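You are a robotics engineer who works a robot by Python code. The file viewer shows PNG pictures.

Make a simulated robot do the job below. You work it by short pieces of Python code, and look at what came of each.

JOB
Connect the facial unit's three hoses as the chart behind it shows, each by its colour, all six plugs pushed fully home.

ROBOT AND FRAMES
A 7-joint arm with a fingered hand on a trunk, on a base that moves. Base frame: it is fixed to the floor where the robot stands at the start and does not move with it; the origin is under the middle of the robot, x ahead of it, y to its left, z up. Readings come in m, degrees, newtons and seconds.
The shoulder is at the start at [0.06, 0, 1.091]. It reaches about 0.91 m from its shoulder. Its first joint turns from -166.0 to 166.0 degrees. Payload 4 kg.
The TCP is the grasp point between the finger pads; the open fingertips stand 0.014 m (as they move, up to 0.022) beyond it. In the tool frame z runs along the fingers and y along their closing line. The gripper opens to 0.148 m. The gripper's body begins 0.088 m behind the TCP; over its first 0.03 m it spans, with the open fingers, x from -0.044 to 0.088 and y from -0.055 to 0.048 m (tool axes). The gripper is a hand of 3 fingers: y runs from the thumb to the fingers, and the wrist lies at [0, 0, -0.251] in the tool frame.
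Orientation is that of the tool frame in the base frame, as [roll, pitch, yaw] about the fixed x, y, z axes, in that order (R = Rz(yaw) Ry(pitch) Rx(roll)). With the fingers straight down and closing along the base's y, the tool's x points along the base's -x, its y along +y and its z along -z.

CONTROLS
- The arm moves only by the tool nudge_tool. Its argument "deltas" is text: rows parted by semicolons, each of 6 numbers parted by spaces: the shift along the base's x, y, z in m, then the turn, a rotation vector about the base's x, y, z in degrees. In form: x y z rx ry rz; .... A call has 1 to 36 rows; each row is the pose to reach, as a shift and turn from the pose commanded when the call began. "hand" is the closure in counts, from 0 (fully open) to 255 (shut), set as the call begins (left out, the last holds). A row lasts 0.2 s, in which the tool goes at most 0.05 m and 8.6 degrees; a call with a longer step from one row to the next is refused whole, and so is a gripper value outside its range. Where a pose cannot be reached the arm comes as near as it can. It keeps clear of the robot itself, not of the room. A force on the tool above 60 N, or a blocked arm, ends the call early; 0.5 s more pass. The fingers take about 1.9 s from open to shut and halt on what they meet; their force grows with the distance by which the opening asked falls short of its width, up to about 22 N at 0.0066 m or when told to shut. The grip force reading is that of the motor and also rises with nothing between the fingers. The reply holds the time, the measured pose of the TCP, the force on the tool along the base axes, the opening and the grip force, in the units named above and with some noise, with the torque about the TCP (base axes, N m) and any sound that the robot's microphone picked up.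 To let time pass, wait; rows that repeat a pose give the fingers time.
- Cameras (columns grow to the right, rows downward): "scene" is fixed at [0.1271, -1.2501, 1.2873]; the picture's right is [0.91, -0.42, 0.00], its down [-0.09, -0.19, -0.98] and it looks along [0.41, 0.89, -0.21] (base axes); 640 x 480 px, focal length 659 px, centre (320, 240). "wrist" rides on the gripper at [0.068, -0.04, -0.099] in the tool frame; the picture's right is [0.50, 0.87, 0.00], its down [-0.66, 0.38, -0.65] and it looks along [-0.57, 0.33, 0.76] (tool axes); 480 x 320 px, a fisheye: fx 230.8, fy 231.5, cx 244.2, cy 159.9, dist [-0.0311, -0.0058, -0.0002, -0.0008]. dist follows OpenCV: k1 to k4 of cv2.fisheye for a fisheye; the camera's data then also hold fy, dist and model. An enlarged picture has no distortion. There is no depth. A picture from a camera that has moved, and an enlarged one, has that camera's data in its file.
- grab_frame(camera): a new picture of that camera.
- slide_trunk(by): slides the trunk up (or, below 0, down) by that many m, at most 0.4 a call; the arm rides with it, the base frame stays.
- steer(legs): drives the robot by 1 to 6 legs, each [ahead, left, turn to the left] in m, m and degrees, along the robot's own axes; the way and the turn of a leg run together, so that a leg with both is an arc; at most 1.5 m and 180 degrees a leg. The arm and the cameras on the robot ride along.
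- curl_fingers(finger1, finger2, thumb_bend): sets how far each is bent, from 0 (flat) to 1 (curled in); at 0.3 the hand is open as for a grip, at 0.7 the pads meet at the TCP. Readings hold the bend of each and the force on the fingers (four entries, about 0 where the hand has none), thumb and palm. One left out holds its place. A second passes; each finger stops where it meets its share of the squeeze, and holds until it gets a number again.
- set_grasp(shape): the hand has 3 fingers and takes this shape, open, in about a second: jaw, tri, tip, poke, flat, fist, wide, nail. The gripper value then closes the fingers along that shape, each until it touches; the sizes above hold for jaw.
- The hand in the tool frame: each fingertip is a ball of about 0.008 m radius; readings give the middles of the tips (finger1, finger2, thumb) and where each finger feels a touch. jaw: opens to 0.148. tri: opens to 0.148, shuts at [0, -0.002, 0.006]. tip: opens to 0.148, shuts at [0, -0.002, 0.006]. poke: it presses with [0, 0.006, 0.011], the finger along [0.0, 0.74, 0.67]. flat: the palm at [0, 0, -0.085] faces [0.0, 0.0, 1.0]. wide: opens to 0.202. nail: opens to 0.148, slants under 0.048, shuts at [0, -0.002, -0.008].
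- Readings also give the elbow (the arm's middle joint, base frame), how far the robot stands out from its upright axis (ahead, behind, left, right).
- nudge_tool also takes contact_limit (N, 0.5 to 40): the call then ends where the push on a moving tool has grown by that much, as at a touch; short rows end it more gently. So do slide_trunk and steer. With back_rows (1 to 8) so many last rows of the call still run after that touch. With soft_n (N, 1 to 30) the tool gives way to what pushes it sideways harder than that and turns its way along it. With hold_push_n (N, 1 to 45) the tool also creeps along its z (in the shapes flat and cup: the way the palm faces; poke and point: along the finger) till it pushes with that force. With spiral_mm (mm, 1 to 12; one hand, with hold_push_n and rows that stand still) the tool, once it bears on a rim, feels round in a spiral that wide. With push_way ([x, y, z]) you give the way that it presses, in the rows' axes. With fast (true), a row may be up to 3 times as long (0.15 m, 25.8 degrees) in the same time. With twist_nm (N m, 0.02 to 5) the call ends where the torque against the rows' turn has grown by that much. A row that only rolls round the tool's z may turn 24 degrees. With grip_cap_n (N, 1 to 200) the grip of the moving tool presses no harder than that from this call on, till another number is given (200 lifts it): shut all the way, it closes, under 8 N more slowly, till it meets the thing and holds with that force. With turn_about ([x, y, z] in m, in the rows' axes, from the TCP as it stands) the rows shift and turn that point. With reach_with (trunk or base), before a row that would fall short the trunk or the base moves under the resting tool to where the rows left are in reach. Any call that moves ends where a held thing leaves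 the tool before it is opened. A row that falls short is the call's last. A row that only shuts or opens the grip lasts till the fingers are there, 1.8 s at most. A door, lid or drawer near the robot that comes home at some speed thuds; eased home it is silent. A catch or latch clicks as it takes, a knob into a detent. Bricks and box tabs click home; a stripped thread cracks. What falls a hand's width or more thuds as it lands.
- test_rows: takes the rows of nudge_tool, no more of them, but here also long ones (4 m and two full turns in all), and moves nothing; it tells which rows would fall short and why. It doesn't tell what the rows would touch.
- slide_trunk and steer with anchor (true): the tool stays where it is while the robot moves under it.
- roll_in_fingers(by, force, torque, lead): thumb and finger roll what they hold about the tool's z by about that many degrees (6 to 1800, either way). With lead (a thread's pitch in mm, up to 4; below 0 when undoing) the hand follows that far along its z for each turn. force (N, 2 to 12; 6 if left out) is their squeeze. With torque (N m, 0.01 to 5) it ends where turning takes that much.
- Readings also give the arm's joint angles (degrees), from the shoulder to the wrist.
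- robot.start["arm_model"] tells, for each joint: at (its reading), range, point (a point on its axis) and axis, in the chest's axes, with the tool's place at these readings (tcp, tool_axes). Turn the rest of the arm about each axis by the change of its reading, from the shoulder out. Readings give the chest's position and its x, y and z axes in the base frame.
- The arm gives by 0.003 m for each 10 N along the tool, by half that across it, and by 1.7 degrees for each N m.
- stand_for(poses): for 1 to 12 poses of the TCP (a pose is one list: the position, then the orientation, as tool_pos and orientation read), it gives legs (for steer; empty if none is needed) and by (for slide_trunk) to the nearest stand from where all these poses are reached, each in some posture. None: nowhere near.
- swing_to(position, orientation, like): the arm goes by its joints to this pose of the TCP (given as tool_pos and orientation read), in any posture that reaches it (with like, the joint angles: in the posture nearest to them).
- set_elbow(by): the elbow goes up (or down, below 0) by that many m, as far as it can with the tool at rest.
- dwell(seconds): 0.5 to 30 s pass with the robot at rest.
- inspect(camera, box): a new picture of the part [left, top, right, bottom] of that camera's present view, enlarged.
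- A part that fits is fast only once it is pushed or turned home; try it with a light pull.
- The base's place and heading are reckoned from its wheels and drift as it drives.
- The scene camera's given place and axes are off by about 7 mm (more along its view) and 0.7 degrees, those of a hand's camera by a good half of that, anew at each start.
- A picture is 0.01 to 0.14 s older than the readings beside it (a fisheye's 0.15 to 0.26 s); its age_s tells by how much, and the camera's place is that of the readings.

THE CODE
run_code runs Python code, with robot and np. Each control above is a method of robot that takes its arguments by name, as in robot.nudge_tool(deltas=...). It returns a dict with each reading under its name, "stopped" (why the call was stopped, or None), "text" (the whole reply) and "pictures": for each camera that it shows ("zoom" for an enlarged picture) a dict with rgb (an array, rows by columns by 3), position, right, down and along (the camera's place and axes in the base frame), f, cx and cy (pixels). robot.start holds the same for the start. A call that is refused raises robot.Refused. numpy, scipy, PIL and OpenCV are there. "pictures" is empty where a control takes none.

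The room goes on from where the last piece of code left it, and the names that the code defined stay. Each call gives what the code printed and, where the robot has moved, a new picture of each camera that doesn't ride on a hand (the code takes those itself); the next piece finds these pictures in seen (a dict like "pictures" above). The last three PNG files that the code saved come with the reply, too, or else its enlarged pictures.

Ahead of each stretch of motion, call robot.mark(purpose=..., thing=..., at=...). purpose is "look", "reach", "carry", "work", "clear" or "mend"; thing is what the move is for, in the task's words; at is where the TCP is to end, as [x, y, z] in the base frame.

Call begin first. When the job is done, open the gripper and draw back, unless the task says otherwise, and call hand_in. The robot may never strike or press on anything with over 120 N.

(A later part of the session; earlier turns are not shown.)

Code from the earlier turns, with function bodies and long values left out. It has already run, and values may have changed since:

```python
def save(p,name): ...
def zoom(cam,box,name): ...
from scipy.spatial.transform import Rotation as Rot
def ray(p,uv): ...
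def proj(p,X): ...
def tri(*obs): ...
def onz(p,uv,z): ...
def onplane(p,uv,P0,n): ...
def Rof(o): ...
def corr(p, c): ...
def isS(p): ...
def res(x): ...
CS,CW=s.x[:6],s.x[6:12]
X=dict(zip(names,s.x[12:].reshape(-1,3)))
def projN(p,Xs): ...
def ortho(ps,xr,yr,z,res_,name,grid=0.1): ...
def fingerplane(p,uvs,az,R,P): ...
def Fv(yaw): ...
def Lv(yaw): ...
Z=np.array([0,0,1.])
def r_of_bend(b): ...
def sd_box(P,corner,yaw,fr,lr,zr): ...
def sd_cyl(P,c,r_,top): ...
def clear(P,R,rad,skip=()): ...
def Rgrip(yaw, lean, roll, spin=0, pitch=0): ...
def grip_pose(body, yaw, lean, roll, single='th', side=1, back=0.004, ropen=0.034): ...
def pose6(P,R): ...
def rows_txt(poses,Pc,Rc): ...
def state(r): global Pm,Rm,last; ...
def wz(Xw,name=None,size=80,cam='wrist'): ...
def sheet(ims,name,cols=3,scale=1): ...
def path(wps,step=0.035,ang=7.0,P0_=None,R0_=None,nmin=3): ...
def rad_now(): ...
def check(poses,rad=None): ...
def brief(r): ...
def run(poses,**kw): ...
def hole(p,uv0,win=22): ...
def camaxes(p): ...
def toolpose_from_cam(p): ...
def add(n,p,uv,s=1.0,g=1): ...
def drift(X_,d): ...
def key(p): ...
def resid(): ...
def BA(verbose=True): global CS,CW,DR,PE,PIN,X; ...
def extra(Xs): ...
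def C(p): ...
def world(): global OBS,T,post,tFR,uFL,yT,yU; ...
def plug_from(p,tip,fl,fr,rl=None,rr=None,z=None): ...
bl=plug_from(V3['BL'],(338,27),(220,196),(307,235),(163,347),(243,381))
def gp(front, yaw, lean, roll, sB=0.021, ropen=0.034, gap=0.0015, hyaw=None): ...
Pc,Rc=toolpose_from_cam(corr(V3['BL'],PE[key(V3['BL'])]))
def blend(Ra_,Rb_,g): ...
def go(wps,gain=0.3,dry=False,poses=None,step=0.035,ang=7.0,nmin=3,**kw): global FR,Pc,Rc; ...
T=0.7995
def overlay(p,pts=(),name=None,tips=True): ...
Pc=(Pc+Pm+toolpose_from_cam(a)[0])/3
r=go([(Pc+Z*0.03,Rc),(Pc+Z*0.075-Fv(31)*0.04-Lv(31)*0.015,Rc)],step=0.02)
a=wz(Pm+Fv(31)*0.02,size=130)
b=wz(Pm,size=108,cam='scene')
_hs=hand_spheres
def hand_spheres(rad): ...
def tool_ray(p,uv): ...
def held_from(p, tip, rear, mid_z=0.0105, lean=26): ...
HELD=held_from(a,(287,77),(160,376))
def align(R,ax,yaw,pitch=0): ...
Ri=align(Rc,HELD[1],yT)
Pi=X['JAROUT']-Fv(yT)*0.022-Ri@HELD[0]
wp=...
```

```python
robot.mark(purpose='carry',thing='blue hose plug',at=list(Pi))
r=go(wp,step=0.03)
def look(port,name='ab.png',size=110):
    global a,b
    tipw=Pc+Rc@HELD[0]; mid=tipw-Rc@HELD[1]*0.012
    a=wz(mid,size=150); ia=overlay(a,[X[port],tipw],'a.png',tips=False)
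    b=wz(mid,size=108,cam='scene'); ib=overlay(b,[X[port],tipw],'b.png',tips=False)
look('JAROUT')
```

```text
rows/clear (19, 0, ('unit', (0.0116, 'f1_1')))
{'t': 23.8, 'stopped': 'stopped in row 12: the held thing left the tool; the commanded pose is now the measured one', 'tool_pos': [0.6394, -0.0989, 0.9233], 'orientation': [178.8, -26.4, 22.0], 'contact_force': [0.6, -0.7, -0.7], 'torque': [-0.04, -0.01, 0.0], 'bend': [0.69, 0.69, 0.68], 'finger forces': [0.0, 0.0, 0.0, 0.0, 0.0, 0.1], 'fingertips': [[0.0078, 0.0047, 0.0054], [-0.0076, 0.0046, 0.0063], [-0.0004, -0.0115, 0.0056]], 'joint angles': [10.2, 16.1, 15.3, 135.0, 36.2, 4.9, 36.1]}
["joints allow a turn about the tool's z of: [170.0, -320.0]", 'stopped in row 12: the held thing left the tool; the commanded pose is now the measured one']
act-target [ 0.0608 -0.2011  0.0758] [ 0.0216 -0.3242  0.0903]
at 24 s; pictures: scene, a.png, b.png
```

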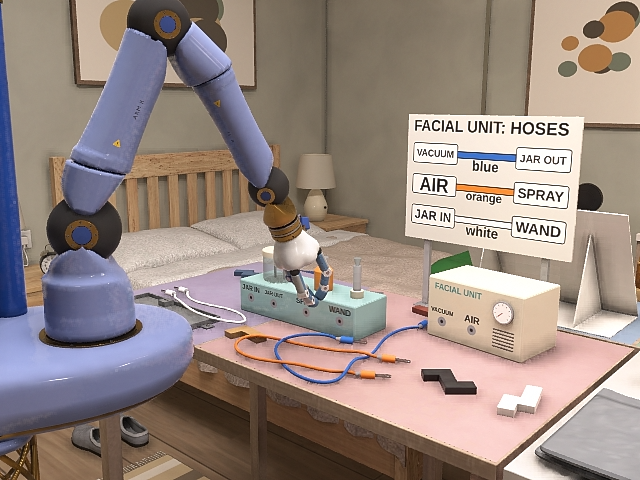

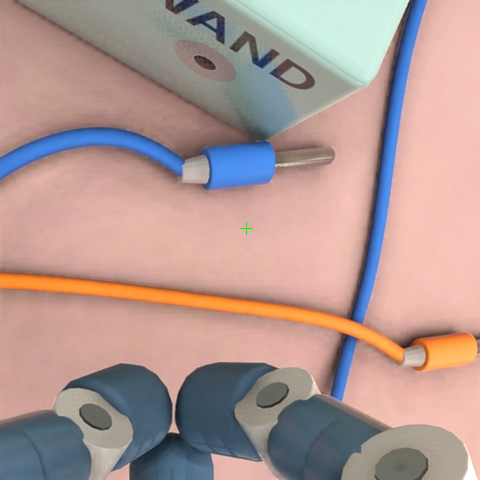

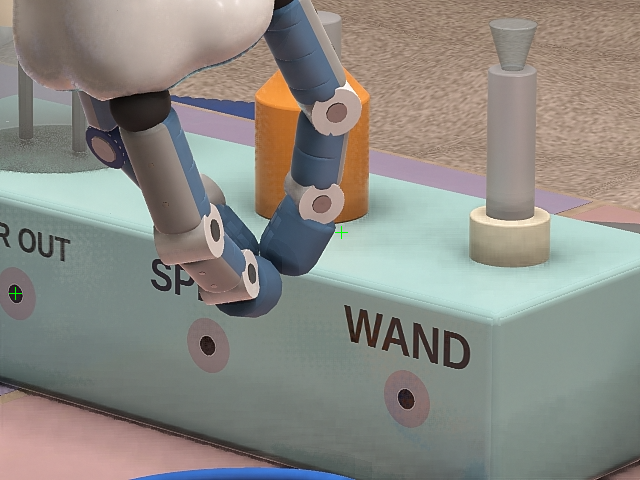

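```python
HELD=None
print(Pc)
pl=plug_from(a,(336,154),(272,142),(276,180),(205,148),(207,190)); print(pl)
V4={'P':wz(pl['front']),'O':wz(X['ON']),'f':robot.grab_frame(camera='wrist')['pictures']['wrist']}
sheet(list(V4.values()),'v4.png',3)
zg=zoom('scene',[215,300,435,410],'zg.png')
zh=wz(pl['front'],'zh.png',size=108,cam='scene')
for lean in (15,24):
  for roll in (-5,0,5):
    P,R,rad,hs=gp(pl['front'],pl['yaw2'],lean,roll,sB=0.0145); print(lean,roll,P,hs,clear(P,R,rad))
```

```text
[ 0.6401 -0.0997  0.9238]
{'front': array([ 0.7438, -0.0847,  0.8075]), 'tip': array([ 0.7658, -0.0992,  0.8075]), 'yaw': np.float64(-33.35311179290885), 'w': np.float64(0.013492970432311173), 'pin': np.float64(0.026352579683212512), 'rear': array([ 0.7206, -0.0694,  0.8075]), 'yaw2': np.float64(-33.303210265837365), 'L': np.float64(0.027764041598282194)}
15 -5 [ 0.7233 -0.0867  0.8164] [4.5 0.  5.6] {'teal': (-0.0264, 'th_1'), 'wand': (0.0284, 'th_1'), 'spray': (0.0826, 'th_1')}
15 0 [ 0.7236 -0.0863  0.816 ] [4.5 0.  2.2] {'teal': (-0.0301, 'th_1'), 'wand': (0.0246, 'th_1'), 'spray': (0.0791, 'th_1')}
15 5 [ 0.7239 -0.0858  0.8167] [5.6 1.2 0. ] {'teal': (-0.0334, 'th_1'), 'wand': (0.0203, 'cam'), 'spray': (0.0759, 'th_1')}
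24 -5 [ 0.7226 -0.0862  0.8174] [7.  0.  6.9] {'teal': (-0.0249, 'th_2'), 'wand': (0.031, 'th_1'), 'spray': (0.0788, 'th_1')}
24 0 [ 0.7228 -0.0858  0.817 ] [7.  0.  3.5] {'teal': (-0.0265, 'th_1'), 'wand': (0.0218, 'cam'), 'spray': (0.0754, 'th_1')}
24 5 [ 0.7231 -0.0854  0.8165] [7.  0.  0.1] {'teal': (-0.0296, 'th_1'), 'wand': (0.0101, 'cam'), 'spray': (0.0722, 'th_1')}
at 24 s; pictures: v4.png, zg.png, zh.png
```

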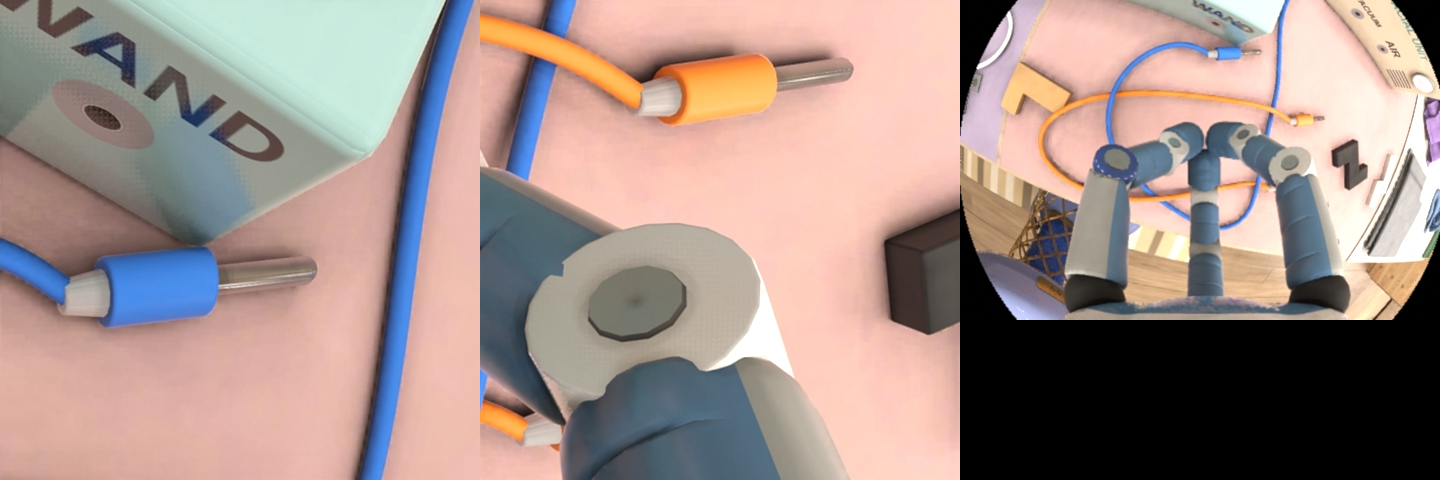

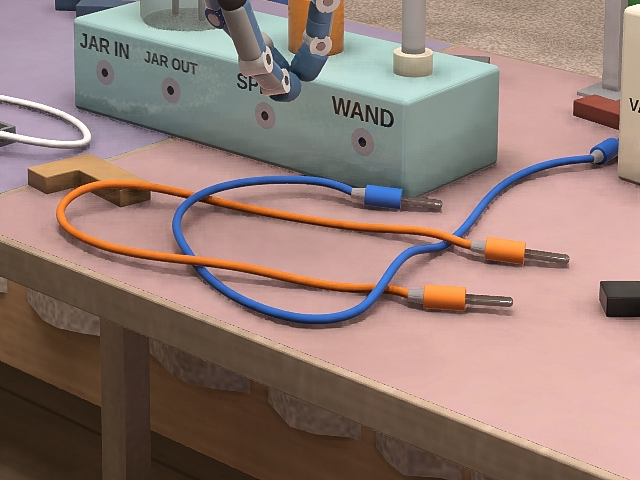

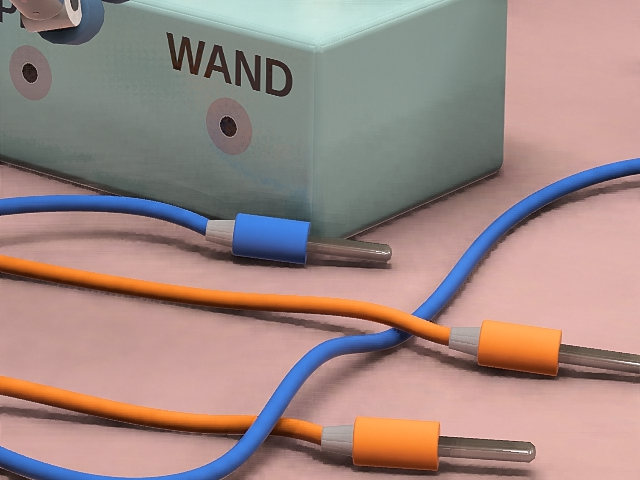

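```python
on_t=onz(C(zh),(536,452),T+0.008); on_f=onz(C(zh),(439,446),T+0.008); on_r=onz(C(zh),(354,441),T+0.008); d=on_t-on_r; yON=np.degrees(np.arctan2(d[1],d[0])); print(on_t,on_f,on_r,yON)
Pg,Rg,rad,hs=gp(on_f,yON,26,5,sB=0.0145,ropen=0.0358); print(Pg,hs,clear(Pg,Rg,rad))
robot.mark(purpose='reach',thing='orange hose plug',at=list(Pg))
r=robot.curl_fingers(finger1=0.70,finger2=0.70,thumb_bend=0.56); state(r); brief(r)
r=go([(Pg+Z*0.075-Fv(yON)*0.01+Lv(yON)*0.02,blend(Rc,Rg,0.85)),(Pg+Z*0.025,Rg)],grip_cap_n=7)
a=wz(on_f,size=130); overlay(a,[on_t,on_f,on_r],'a.png')
b=wz(Pm,size=108,cam='scene'); overlay(b,[on_t,on_f,on_r],'b.png')
```

```text
[ 0.719  -0.2765  0.8075] [ 0.6939 -0.2606  0.8075] [ 0.6717 -0.2467  0.8075] -32.17927756914372
[ 0.6731 -0.2616  0.8167] [7.6 0.  0.2] {'teal': (0.1247, 'th_1'), 'wand': (0.1912, 'cam'), 'unit': (0.2068, 'cam')}
{'t': 24.8, 'stopped': None, 'tool_pos': [0.6392, -0.0981, 0.9241], 'orientation': [178.8, -26.4, 22.0], 'contact_force': [0.1, 0.0, -0.5], 'torque': [0.02, 0.0, 0.01], 'bend': [0.69, 0.7, 0.56], 'finger forces': [0.0, 0.0, 0.0, 0.1, 0.0, 0.0], 'fingertips': [[0.0078, 0.0047, 0.0054], [-0.0063, 0.004, 0.0053], [-0.0004, -0.0336, 0.0062]], 'joint angles': [9.8, 16.0, 14.9, 135.0, 36.1, 5.0, 36.3]}
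['mean force: [-0.3, -0.05, 0.18]']
rows/clear (11, 2, ('teal', (0.0962, 'th_tip')))
{'t': 27.5, 'stopped': None, 'tool_pos': [0.6723, -0.2595, 0.8426], 'orientation': [174.6, -25.7, -29.6], 'contact_force': [0.3, -0.2, 0.4], 'torque': [-0.02, 0.03, 0.03], 'bend': [0.69, 0.7, 0.56], 'finger forces': [0.0, 0.1, 0.1, 0.0, 0.0, 0.0], 'fingertips': [[0.0078, 0.0047, 0.0054], [-0.0063, 0.004, 0.0053], [0.0, -0.0344, 0.0065]], 'joint angles': [-22.2, 38.6, -30.9, 124.1, 45.7, 1.9, 75.6]}
["joints allow a turn about the tool's z of: [130.0, -360.0]"]
act-target [-0.0004  0.0014  0.0017] [0.1991 0.0508 0.1753]
at 27 s; pictures: scene, a.png, b.png
```

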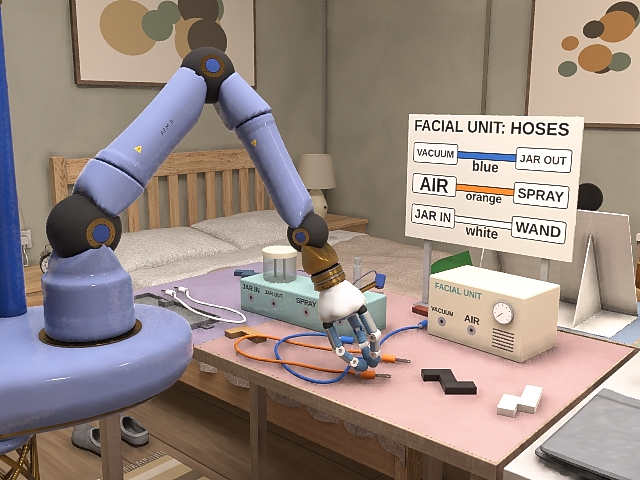

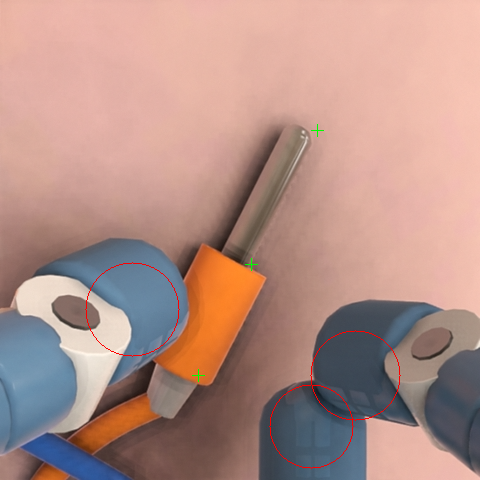

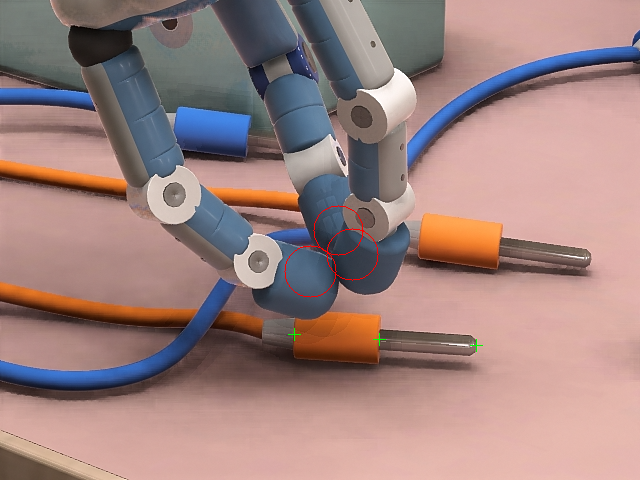

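```python
pl=plug_from(a,(300,127),(203,243),(266,274),(152,358),(208,386)); print(pl)
def descend(pl,lean=26,roll=5,sB=0.014,gap=0.0,hyaw=None,zoff=0.0005):
    global Pc,Rc,Pg,Rg
    P2,R2=toolpose_from_cam(a); Pc,Rc=P2,R2   # the plug was measured in this frame
    Pg,Rg,rad,hs=gp(pl['front'],pl.get('yaw2',pl['yaw']),lean,roll,sB=sB,ropen=0.0344,gap=gap,hyaw=hyaw); Pg=Pg+Z*zoff; print(Pg,hs)
    h0=Pc[2]-Pg[2]; hs=[h for h in (0.04,0.03,0.021,0.015,0.009,0.004,0.0015,0.0) if h<h0-0.003]
    return go(None,poses=[(Pg+Z*h,Rg) for h in hs],contact_limit=3)
robot.mark(purpose='reach',thing='orange hose plug',at=[0.675,-0.259,0.818])
r=descend(pl)
a=wz(pl['front'],size=130); overlay(a,[],'a.png')
b=wz(Pm,size=108,cam='scene'); overlay(b,[],'b.png')
```

```text
{'front': array([ 0.6954, -0.2572,  0.8075]), 'tip': array([ 0.7199, -0.2729,  0.8075]), 'yaw': np.float64(-32.73611366391045), 'w': np.float64(0.014734050312696468), 'pin': np.float64(0.02911964125324013), 'rear': array([ 0.6729, -0.243 ,  0.8075]), 'yaw2': np.float64(-32.48314424914312), 'L': np.float64(0.026598414972518747)}
[ 0.6758 -0.2571  0.8172] [7.6 0.  0.3]
rows/clear (6, 0, ('teal', (0.1201, 'th_1')))
{'t': 29.4, 'stopped': "stopped in row 6: the force on the tool changed by as much as was asked; the commanded pose now lies on the row's line, as far along as the tool got", 'tool_pos': [0.6761, -0.2575, 0.8225], 'orientation': [174.4, -25.8, -30.1], 'contact_force': [-0.7, 0.1, 0.3], 'torque': [0.0, 0.0, 0.0], 'bend': [0.69, 0.7, 0.56], 'finger forces': [0.0, 0.0, 0.0, 0.0, 0.0, 0.0], 'fingertips': [[0.0078, 0.0047, 0.0054], [-0.0063, 0.004, 0.0053], [0.0, -0.0344, 0.0065]], 'joint angles': [-19.3, 41.3, -26.7, 122.9, 46.6, -0.8, 75.9]}
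["joints allow a turn about the tool's z of: [140.0, -360.0]", "stopped in row 6: the force on the tool changed by as much as was asked; the commanded pose now lies on the row's line, as far along as the tool got"]
act-target [ 0.0004 -0.0007  0.0064] [ 0.0556  0.1016 -0.0616]
at 29 s; pictures: scene, a.png, b.png
```

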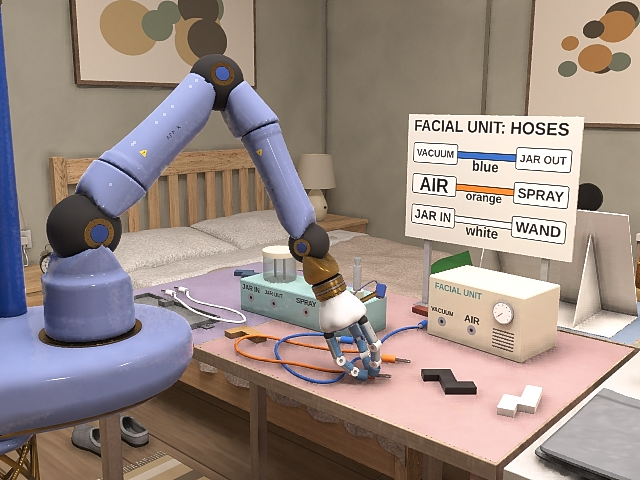

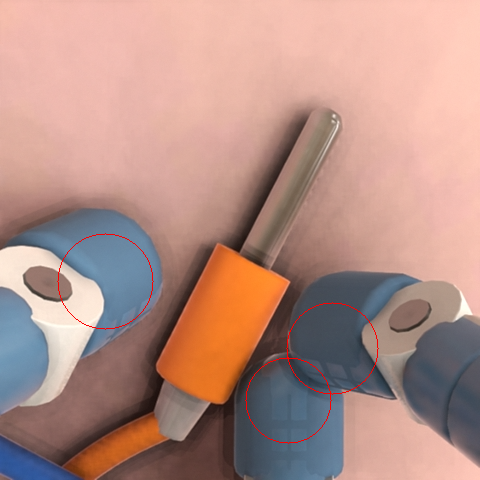

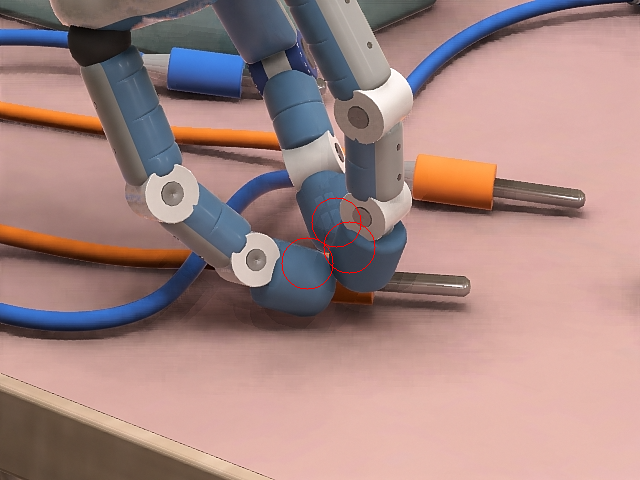

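```python
Pt=Pc+Lv(-32.5)*0.001-Fv(-32.5)*0.0012; Pt[2]=0.8182
r=go(None,poses=[(Pt+Z*0.0015,Rc),(Pt,Rc)],gain=0.2)
r=robot.curl_fingers(thumb_bend=0.645); state(r); brief(r)
a=wz(pl['front'],size=130); overlay(a,[],'a.png')
b=wz(Pm,size=108,cam='scene'); overlay(b,[],'b.png')
```

```text
rows/clear (2, 0, ('teal', (0.1194, 'th_1')))
{'t': 30.3, 'stopped': None, 'tool_pos': [0.6751, -0.2557, 0.8183], 'orientation': [174.2, -26.0, -29.9], 'contact_force': [1.2, -0.1, 2.1], 'torque': [0.07, -0.04, 0.01], 'bend': [0.69, 0.7, 0.56], 'finger forces': [0.0, 0.1, 0.0, 0.1, 2.9, 0.1], 'fingertips': [[0.0078, 0.0047, 0.0054], [-0.0063, 0.004, 0.0053], [0.0002, -0.0328, 0.0061]], 'joint angles': [-19.0, 41.9, -25.8, 122.9, 46.8, -1.9, 76.1]}
['touch: [-, -, [-0.0056, -0.0365, 0.0156]]', "joints allow a turn about the tool's z of: [140.0, -360.0]"]
act-target [0.0001 0.0004 0.0007] [-0.2613 -0.1452  0.1221]
{'t': 31.2, 'stopped': None, 'tool_pos': [0.6748, -0.2539, 0.8191], 'orientation': [174.5, -26.0, -29.8], 'contact_force': [-1.7, 1.2, 6.6], 'torque': [0.21, -0.1, 0.01], 'bend': [0.69, 0.7, 0.59], 'finger forces': [0.0, 0.1, 0.0, 0.0, 6.3, 0.0], 'fingertips': [[0.0078, 0.0047, 0.0054], [-0.0063, 0.004, 0.0053], [-0.0003, -0.0316, 0.0069]], 'joint angles': [-18.8, 41.6, -25.5, 123.0, 46.7, -2.0, 76.0]}
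['mean force: [-0.35, 1.91, 4.86]', 'touch: [-, -, [-0.0056, -0.0342, 0.0158]]']
at 31 s; pictures: scene, a.png, b.png
```

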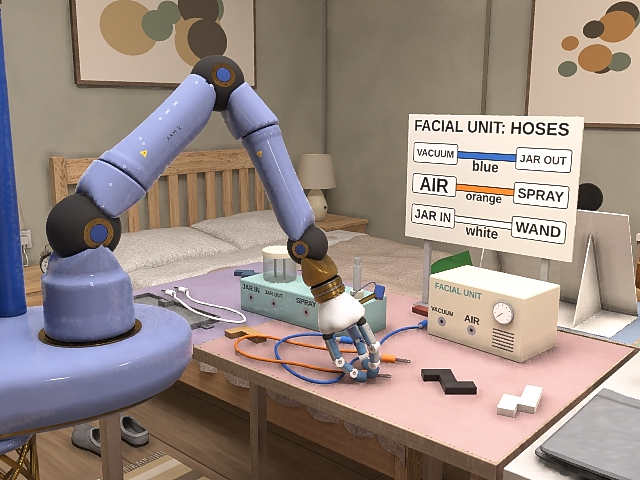

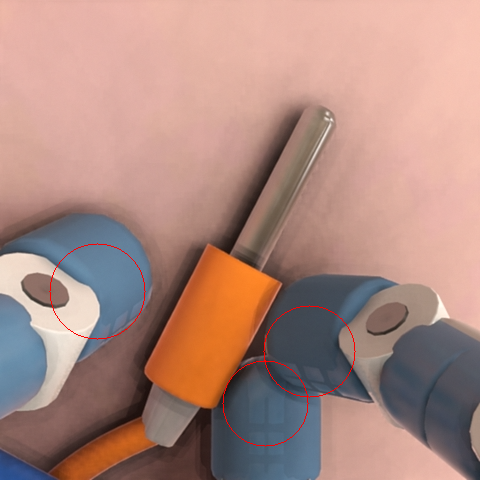

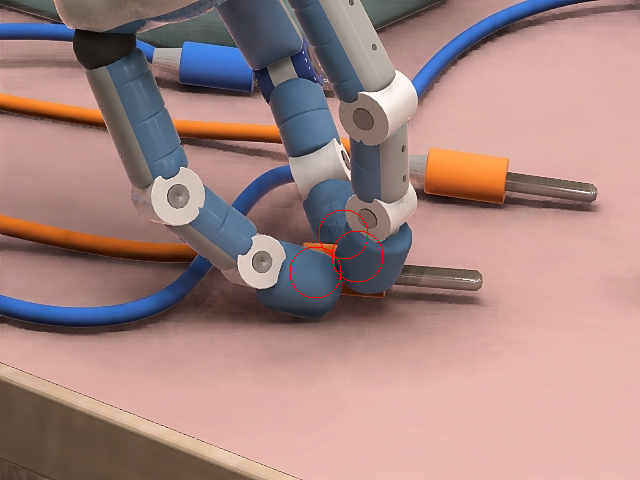

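```python
Rt=Rot.from_rotvec(Fv(-32.5)*3.5,degrees=True).as_matrix()@Rc
Pt=Pc+Z*0.0008-Lv(-32.5)*0.001
r=go(None,poses=[((Pc+Pt)/2,blend(Rc,Rt,0.6)),(Pt,Rt)],gain=0.2)
if r['finger forces'][0]+r['finger forces'][1]<2:
    r=robot.curl_fingers(thumb_bend=0.645); state(r); brief(r)
a=wz(pl['front'],size=130); overlay(a,[],'a.png')
b=wz(Pm,size=108,cam='scene'); overlay(b,[],'b.png')
```

```text
rows/clear (2, 0, ('teal', (0.1232, 'th_1')))
{'t': 32.1, 'stopped': None, 'tool_pos': [0.6738, -0.2564, 0.8178], 'orientation': [178.3, -25.9, -31.8], 'contact_force': [-0.2, -0.8, 0.1], 'torque': [0.02, -0.02, 0.04], 'bend': [0.69, 0.7, 0.59], 'finger forces': [0.0, 0.0, 0.0, 0.1, 0.6, 0.1], 'fingertips': [[0.0078, 0.0047, 0.0054], [-0.0063, 0.004, 0.0053], [0.0003, -0.0309, 0.0086]], 'joint angles': [-8.2, 39.1, -15.6, 124.4, 43.3, -6.1, 75.8]}
['touch: [-, -, [-0.0049, -0.0336, 0.0175]]', "joints allow a turn about the tool's z of: [140.0, -360.0]"]
act-target [-0.0004  0.     -0.0011] [ 0.0038 -0.0259  0.0366]
{'t': 33.4, 'stopped': None, 'tool_pos': [0.6739, -0.2562, 0.8177], 'orientation': [178.3, -25.9, -31.6], 'contact_force': [0.0, -0.9, 0.0], 'torque': [0.0, 0.02, 0.0], 'bend': [0.69, 0.69, 0.63], 'finger forces': [0.9, 2.2, 0.0, 0.0, 2.0, 0.0], 'fingertips': [[0.0065, 0.0049, 0.0053], [-0.0087, 0.0045, 0.0059], [0.0001, -0.0217, 0.007]], 'joint angles': [-8.1, 39.1, -15.5, 124.4, 43.2, -6.1, 75.8]}
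['mean force: [-0.06, 0.23, 0.27]', 'touch: [[0.0029, 0.0023, 0.0073], [-0.0064, 0.0003, 0.0069], [-0.0017, -0.0163, 0.0084]]']
at 33 s; pictures: scene, a.png, b.png
```

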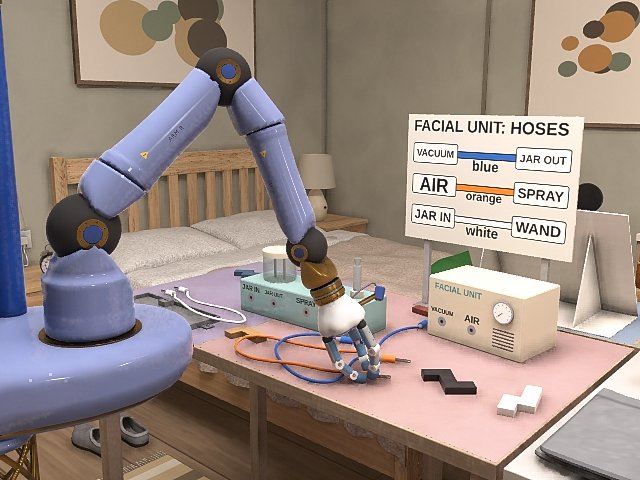

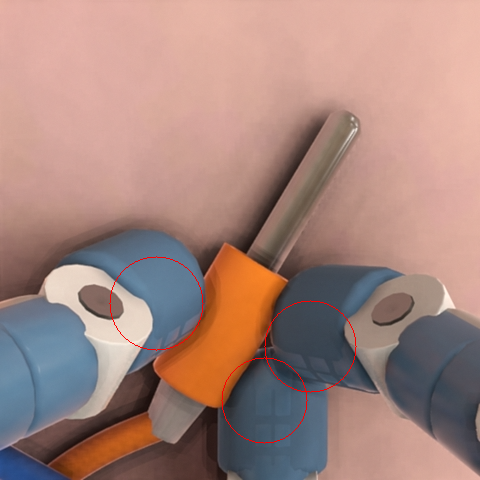

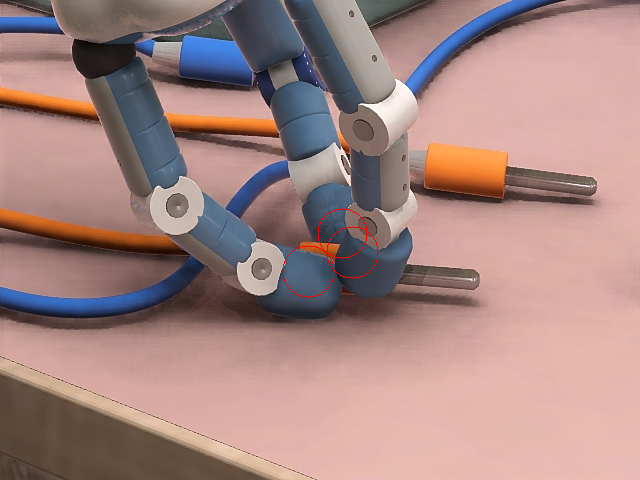

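```python
print(last['gripper_force'],last['finger_gap'])
r=robot.curl_fingers(thumb_bend=0.675); state(r); brief(r); print(r['gripper_force'],r['finger_gap'])
a=wz(pl['front'],size=130); overlay(a,[],'a.png')
```

```text
2.4 0.0129
{'t': 34.3, 'stopped': None, 'tool_pos': [0.675, -0.2571, 0.8181], 'orientation': [178.2, -26.0, -31.8], 'contact_force': [0.7, -0.4, 2.4], 'torque': [0.02, -0.05, -0.03], 'bend': [0.69, 0.7, 0.65], 'finger forces': [1.6, 2.4, 0.0, 0.1, 4.1, 0.0], 'fingertips': [[0.0064, 0.0038, 0.0065], [-0.0069, 0.0045, 0.0048], [0.0003, -0.0218, 0.0097]], 'joint angles': [-8.1, 38.9, -15.5, 124.4, 43.2, -6.1, 75.8]}
['mean force: [-0.46, 0.56, 1.09]', 'touch: [[0.0059, 0.0011, 0.0115], [-0.0056, -0.0011, 0.0073], [-0.0024, -0.0164, 0.0112]]']
4.3 0.0122
at 34 s; pictures: scene, a.png
```

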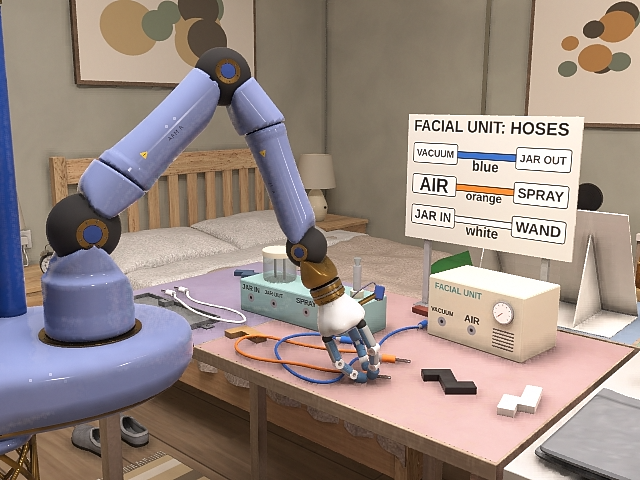

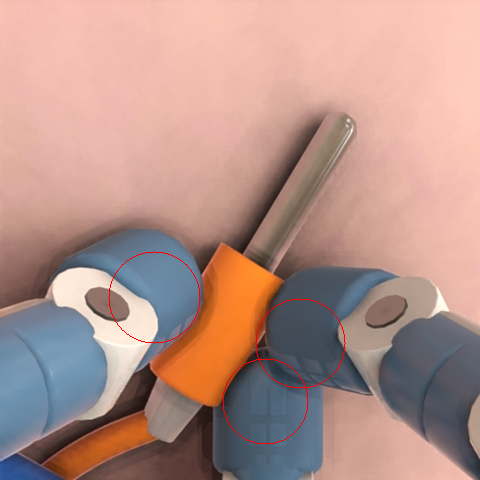

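```python
def held_table(p,tip,rear):
    P,R=toolpose_from_cam(p); q=corr(p,CW); t,b_=[R.T@(onz(q,uv,T+0.0078)-P) for uv in (tip,rear)]
    ax=t-b_; print('tip',t,'rear',b_,'len',np.linalg.norm(ax)); return t,ax/np.linalg.norm(ax)
HELD=held_table(a,(347,116),(187,391)); print(Rc@HELD[1])
Ri=align(Rc,HELD[1],yU); Pi=X['AIR']-Fv(yU)*0.018-Ri@HELD[0]; print(Pi)
robot.mark(purpose='carry',thing='orange hose plug',at=list(Pi))
wp=[(Pc+Z*0.03+Fv(-20)*0.005,Rc),((0.77,-0.262,0.868),blend(Rc,Ri,0.55)),(Pi-Fv(yU)*0.025+Z*0.004,Ri),(Pi,Ri)]
r=go(wp,step=0.03,grip_cap_n=9)
look('AIR')
```

```text
tip [ 0.0371 -0.005   0.0305] rear [-0.013  -0.0086  0.0061] len 0.05586063518598198
[ 0.8068 -0.5909  0.0006]
[ 0.8931 -0.23    0.8506]
rows/clear (12, 11, ('unit', (0.0188, 'pin')))
{'t': 36.3, 'stopped': 'stopped in row 8: the held thing left the tool; the commanded pose is now the measured one', 'tool_pos': [0.7671, -0.2613, 0.8713], 'orientation': [177.8, -25.8, -2.4], 'contact_force': [-0.4, -0.5, -0.4], 'torque': [0.03, -0.02, 0.04], 'bend': [0.7, 0.69, 0.67], 'finger forces': [0.1, 0.0, 0.1, 0.0, 0.1, 0.0], 'fingertips': [[0.007, 0.0039, 0.0057], [-0.0074, 0.004, 0.0059], [-0.0004, -0.0185, 0.0085]], 'joint angles': [6.9, 37.6, -5.6, 107.8, 28.7, 9.9, 55.0]}
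["joints allow a turn about the tool's z of: [150.0, -310.0]", 'stopped in row 8: the held thing left the tool; the commanded pose is now the measured one']
act-target [-0.1253 -0.0318  0.0209] [ -0.4614  -0.0366 -26.0418]
at 36 s; pictures: scene, a.png, b.png
```

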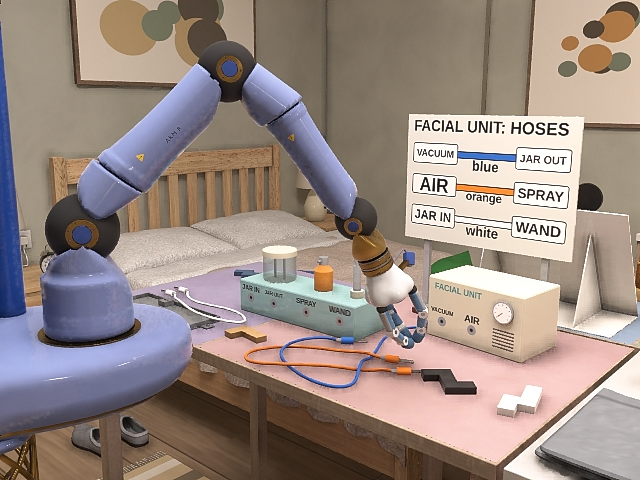

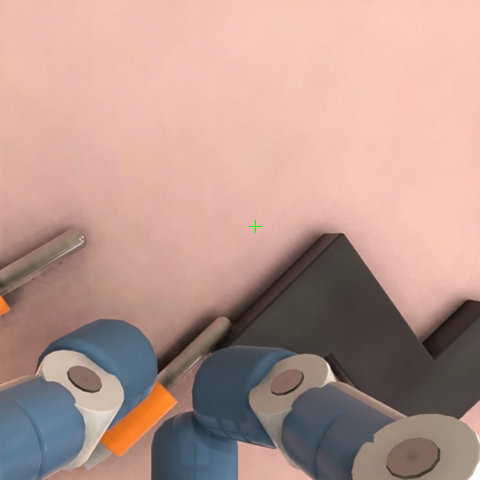

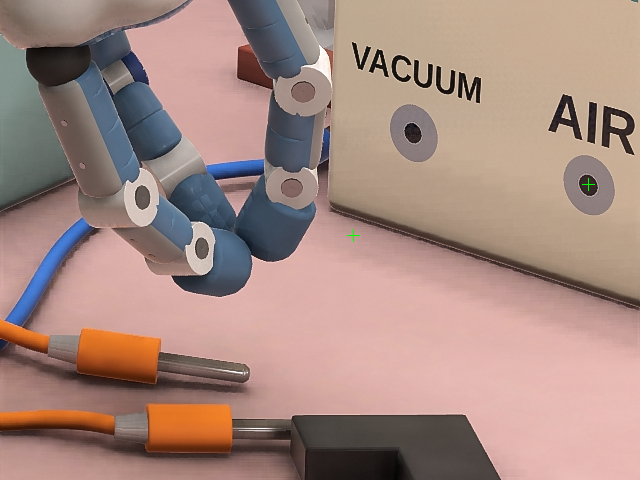

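```python
HELD=None
robot.mark(purpose='mend',thing='orange hose plug',at=[0.75,-0.2,0.82])
r=robot.curl_fingers(finger1=0.9,finger2=0.6,thumb_bend=0.6); state(r); brief(r)
a=wz(Pm,size=170); overlay(a,[],'a.png')
b=wz(Pm+Z*0.02,size=108,cam='scene'); overlay(b,[],'b.png')
zg=zoom('scene',[225,300,485,410],'zg.png')
```

```text
{'t': 37.5, 'stopped': None, 'tool_pos': [0.7649, -0.2612, 0.8727], 'orientation': [177.8, -25.8, -2.5], 'contact_force': [0.3, 0.2, -0.3], 'torque': [-0.01, 0.0, 0.04], 'bend': [0.79, 0.64, 0.61], 'finger forces': [0.0, 0.0, 0.0, 0.0, 0.0, 0.1], 'fingertips': [[-0.0081, -0.0053, -0.0054], [-0.0157, 0.0099, 0.0054], [0.0003, -0.0263, 0.0062]], 'joint angles': [6.8, 37.5, -5.7, 107.8, 28.7, 9.9, 55.1]}
['mean force: [0.05, 0.13, 0.07]']
at 37 s; pictures: scene, a.png, b.png, zg.png
```

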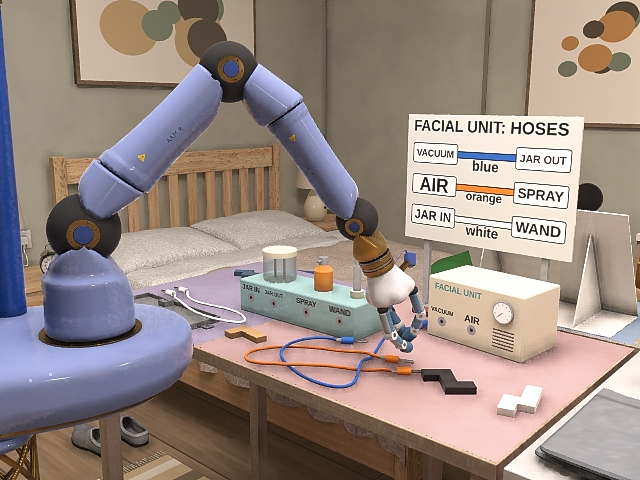

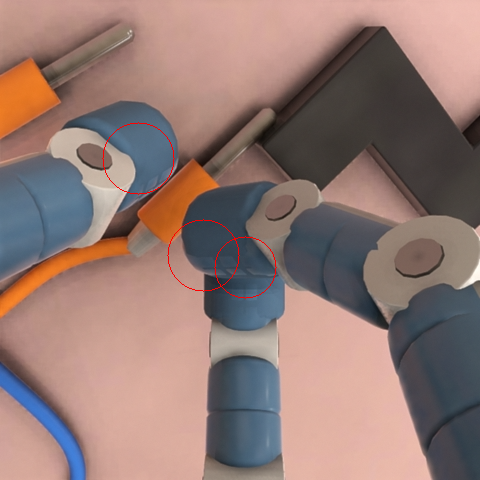

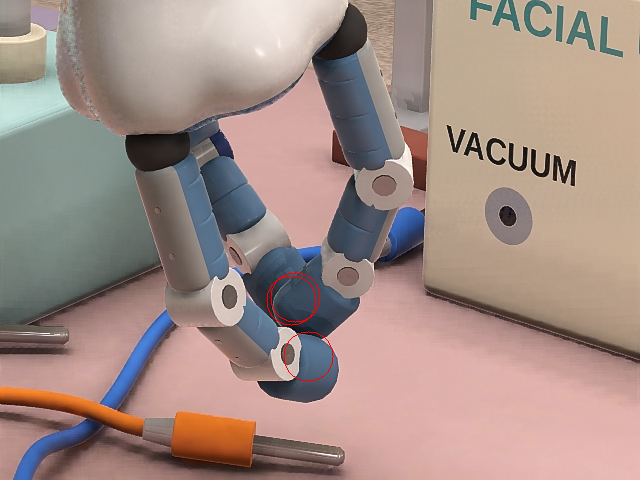

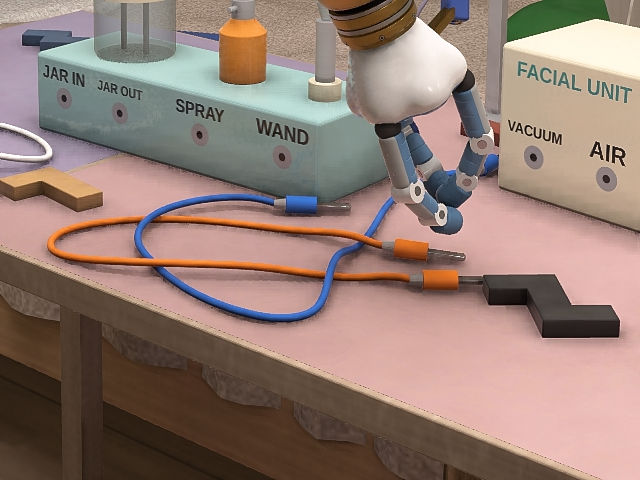

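```python
t=robot.test_rows(deltas='0 0 0 0 0 0'); print(t['text'])
a=wz(Pm,size=170); overlay(a,[],'a.png',tips=False)
b=wz(Pm+Z*0.0,size=108,cam='scene'); overlay(b,[],'b.png',tips=False)
import re
def tips_now():
    t=robot.test_rows(deltas='0 0 0 0 0 0')['text']; W=np.array(eval(t.split('(base frame):')[1].strip().split('\n')[0])); return (W-Pc)@Rc
print(tips_now())
```

```text
every row is in reach
fingertips at the last pose, as now bent (base frame): [[0.757, -0.255, 0.873], [0.753, -0.271, 0.86], [0.77, -0.235, 0.866]]
[[-0.0093 -0.0061 -0.0065]
 [-0.0179  0.0097  0.0044]
 [-0.0015 -0.0271  0.0043]]
at 37 s; pictures: scene, a.png, b.png
```

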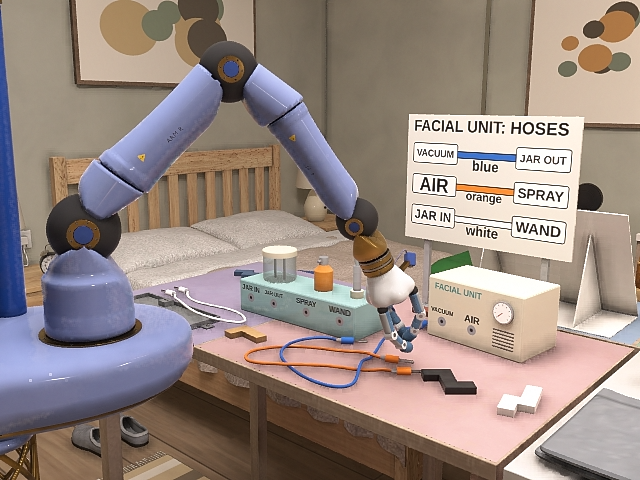

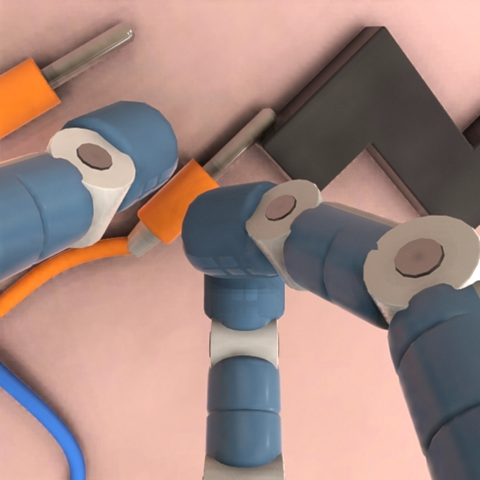

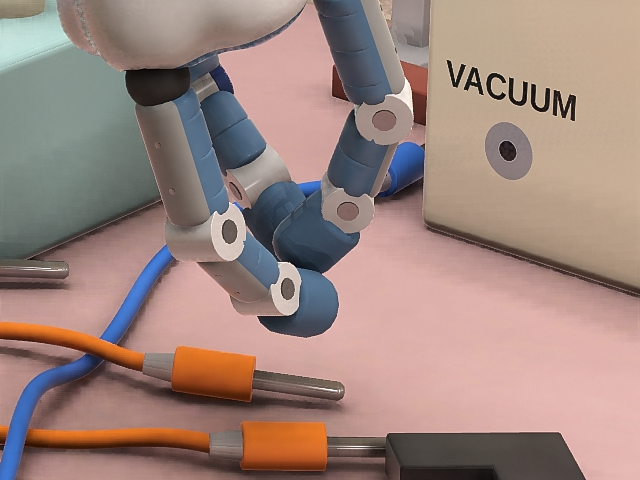

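```python
on_t=onz(C(a),(274,112),T+0.008); on_c=onz(C(a),(131,246),T+0.008); d=on_t-on_c; yON=np.degrees(np.arctan2(d[1],d[0])); on_f=on_t-Fv(yON)*0.030; print(on_t,on_c,np.linalg.norm(d),yON,onz(C(b),(327,447),T+0.008),on_f)
print('black',[onz(C(a),uv,T+0.014) for uv in [(383,27),(263,146),(315,200),(369,146)]])
def tp(front,yaw,lean=28,s=0.015,roll=0):
    R=Rgrip(yaw,lean,roll,-30); c=-0.0085*Fv(30)+Z*0.0075
    P=np.array(front)-Fv(yaw)*s; P[2]=T+0.008
    return P-R@c,R
Pg,Rg=tp(on_f,yON); print(Pg)
robot.mark(purpose='reach',thing='orange hose plug',at=list(Pg))
r=go([(Pg+Z*0.024,Rg)],step=0.02,ang=6,grip_cap_n=200)
a=wz(on_f,size=150); overlay(a,[on_t,on_f],'a.png')
b=wz(Pm,size=108,cam='scene'); overlay(b,[on_t,on_f],'b.png')
```

```text
[ 0.7935 -0.2792  0.8075] [ 0.7347 -0.2521  0.8075] 0.06468070716580505 -24.788783453104465 [ 0.7641 -0.2718  0.8075] [ 0.7662 -0.2666  0.8075]
black [array([ 0.8312, -0.2991,  0.8135]), array([ 0.7822, -0.2783,  0.8135]), array([ 0.7723, -0.3032,  0.8135]), array([ 0.7959, -0.3129,  0.8135])]
[ 0.7562 -0.262   0.8181]
rows/clear (5, 4, ('teal', (0.1174, 'th_1')))
{'t': 39.0, 'stopped': None, 'tool_pos': [0.7557, -0.2611, 0.8422], 'orientation': [165.2, -24.2, 8.3], 'contact_force': [0.9, 0.1, -0.3], 'torque': [0.01, -0.01, -0.02], 'bend': [0.9, 0.6, 0.61], 'finger forces': [0.0, 0.0, 0.1, 0.0, 0.0, 0.1], 'fingertips': [[-0.0159, -0.0084, -0.0262], [-0.0237, 0.0134, 0.0072], [0.0012, -0.0245, 0.0036]], 'joint angles': [-5.4, 41.6, -15.6, 110.9, 25.4, 2.1, 55.6]}
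["joints allow a turn about the tool's z of: [170.0, -330.0]"]
act-target [-0.0004  0.0005 -0.0001] [ 0.1589 -0.2342 -0.1004]
at 39 s; pictures: scene, a.png, b.png
```

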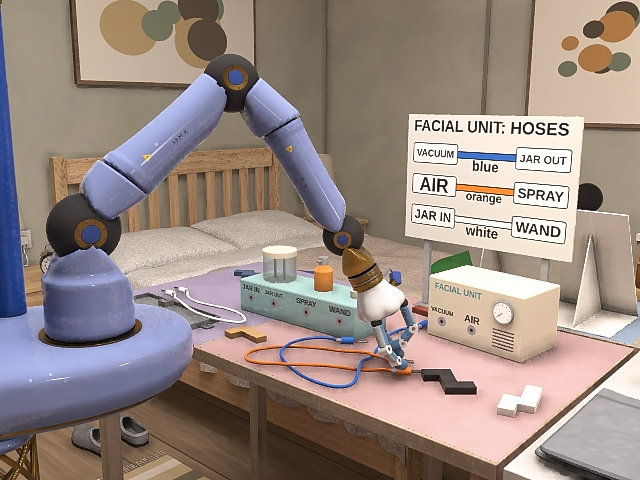

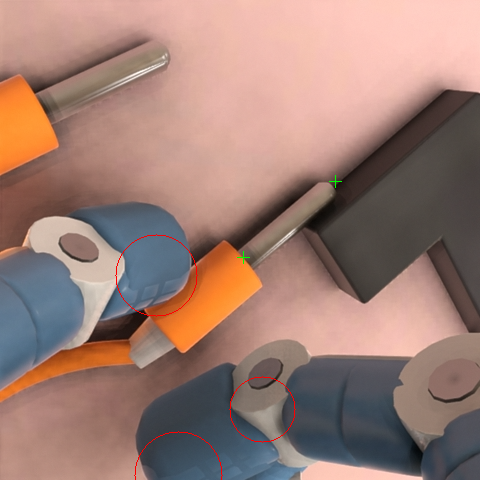

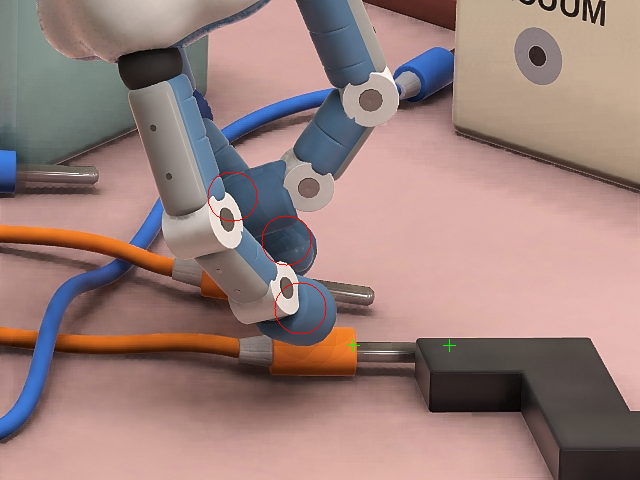

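```python
pl=plug_from(a,(332,186),(226,240),(263,287),(149,308),(184,353)); print(pl)
Pc,Rc=toolpose_from_cam(a)
Pg,Rg=tp(pl['front'],pl['yaw2'],s=0.014); print(Pg)
for t in last['fingertips']: print(Pg+Rg@np.array(t))
Pg=Pg+Z*0.0035
r=go(None,poses=[(Pg+Z*h,Rg) for h in (0.014,0.007,0.002,0.0)],gain=0.2)
a=wz(pl['front'],size=130); overlay(a,[],'a.png')
b=wz(Pm,size=108,cam='scene'); overlay(b,[],'b.png')
```

```text
{'front': array([ 0.765 , -0.2679,  0.8075]), 'tip': array([ 0.7921, -0.2789,  0.8075]), 'yaw': np.float64(-22.011997352762794), 'w': np.float64(0.01655274158138054), 'pin': np.float64(0.02917929643328409), 'rear': array([ 0.7418, -0.2578,  0.8075]), 'yaw2': np.float64(-22.707423404510145), 'L': np.float64(0.02532632226331378)}
[ 0.7558 -0.2641  0.8181]
[ 0.7296 -0.2538  0.8328]
[ 0.7386 -0.2823  0.8053]
[ 0.7566 -0.2408  0.8097]
rows/clear (4, 3, ('teal', (0.1096, 'cam')))
{'t': 40.3, 'stopped': None, 'tool_pos': [0.7551, -0.2629, 0.8214], 'orientation': [165.0, -24.0, 10.7], 'contact_force': [0.4, 0.3, 0.1], 'torque': [0.02, 0.01, 0.02], 'bend': [0.9, 0.6, 0.61], 'finger forces': [0.0, 0.0, 0.0, 0.1, 0.0, 0.0], 'fingertips': [[-0.0159, -0.0084, -0.0262], [-0.0237, 0.0134, 0.0072], [0.0, -0.019, -0.0019]], 'joint angles': [-0.9, 43.8, -10.9, 110.8, 23.7, -1.3, 53.2]}
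["joints allow a turn about the tool's z of: [190.0, -350.0]"]
act-target [ 0.0002  0.0005 -0.0001] [-0.0919 -0.0775  0.1607]
at 40 s; pictures: scene, a.png, b.png
```

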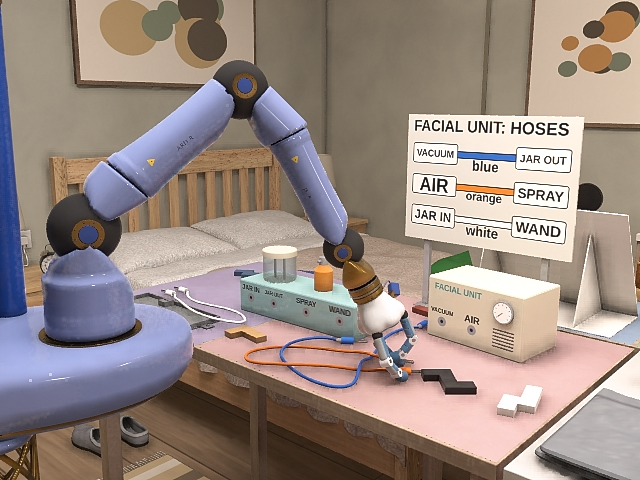

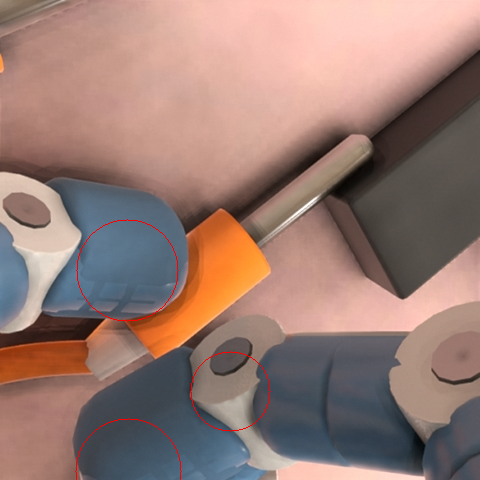

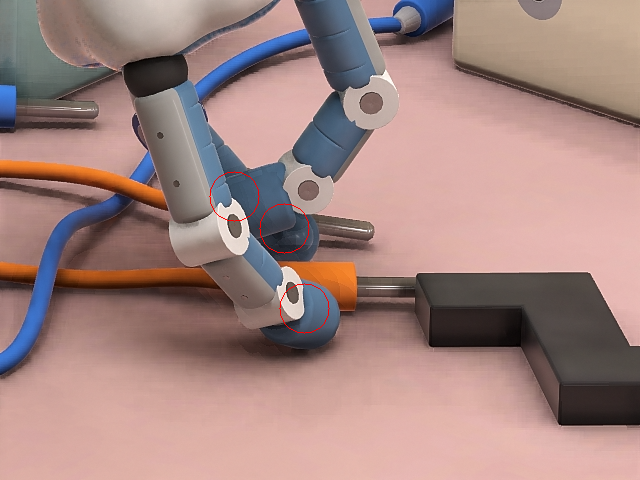

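```python
print(last['text'])
r=robot.curl_fingers(finger2=0.62,thumb_bend=0.60); state(r); brief(r)
a=wz(pl['front'],size=130); overlay(a,[],'a.png')
b=wz(Pm,size=108,cam='scene'); overlay(b,[],'b.png')
```

```text
t: 40.3
tool_pos: [0.7551, -0.2629, 0.8214]
orientation: [165.0, -24.0, 10.7]
contact_force: [0.4, 0.3, 0.1]
torque: [0.02, 0.01, 0.02]
finger_gap: 0.0155
gripper_force: 0.1
shape: fingers
bend: [0.9, 0.6, 0.61]
finger forces: [0.0, 0.0, 0.0, 0.1, 0.0, 0.0]
fingertips: [[-0.0159, -0.0084, -0.0262], [-0.0237, 0.0134, 0.0072], [0.0, -0.019, -0.0019]]
joint angles: [-0.9, 43.8, -10.9, 110.8, 23.7, -1.3, 53.2]
elbow: [0.4778, -0.1584, 1.3079]
joints allow a turn about the tool's z of: [190.0, -350.0]
trunk travel left (down, up): [-0.526, 0.064]
robot x, y, heading: [0.1579, -0.1548, -0.2]
stands out: [0.625, 0.332, 0.331, 0.309]
chest position: [0.1578, -0.1558, 1.097]
chest axes: [[1.0, -0.0048, -0.0001], [0.0048, 1.0, -0.0001], [0.0001, 0.0001, 1.0]]
{'t': 41.1, 'stopped': None, 'tool_pos': [0.755, -0.263, 0.8214], 'orientation': [164.9, -24.1, 10.8], 'contact_force': [-0.8, 0.3, -0.2], 'torque': [-0.01, 0.0, 0.02], 'bend': [0.9, 0.62, 0.61], 'finger forces': [0.0, 0.1, 0.1, 0.0, 0.0, 0.0], 'fingertips': [[-0.0159, -0.0084, -0.0262], [-0.0201, 0.0114, 0.0055], [0.0, -0.019, -0.0019]], 'joint angles': [-0.9, 43.8, -10.9, 110.9, 23.7, -1.3, 53.2]}
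['mean force: [-0.34, -0.04, 0.04]']
at 41 s; pictures: scene, a.png, b.png
```

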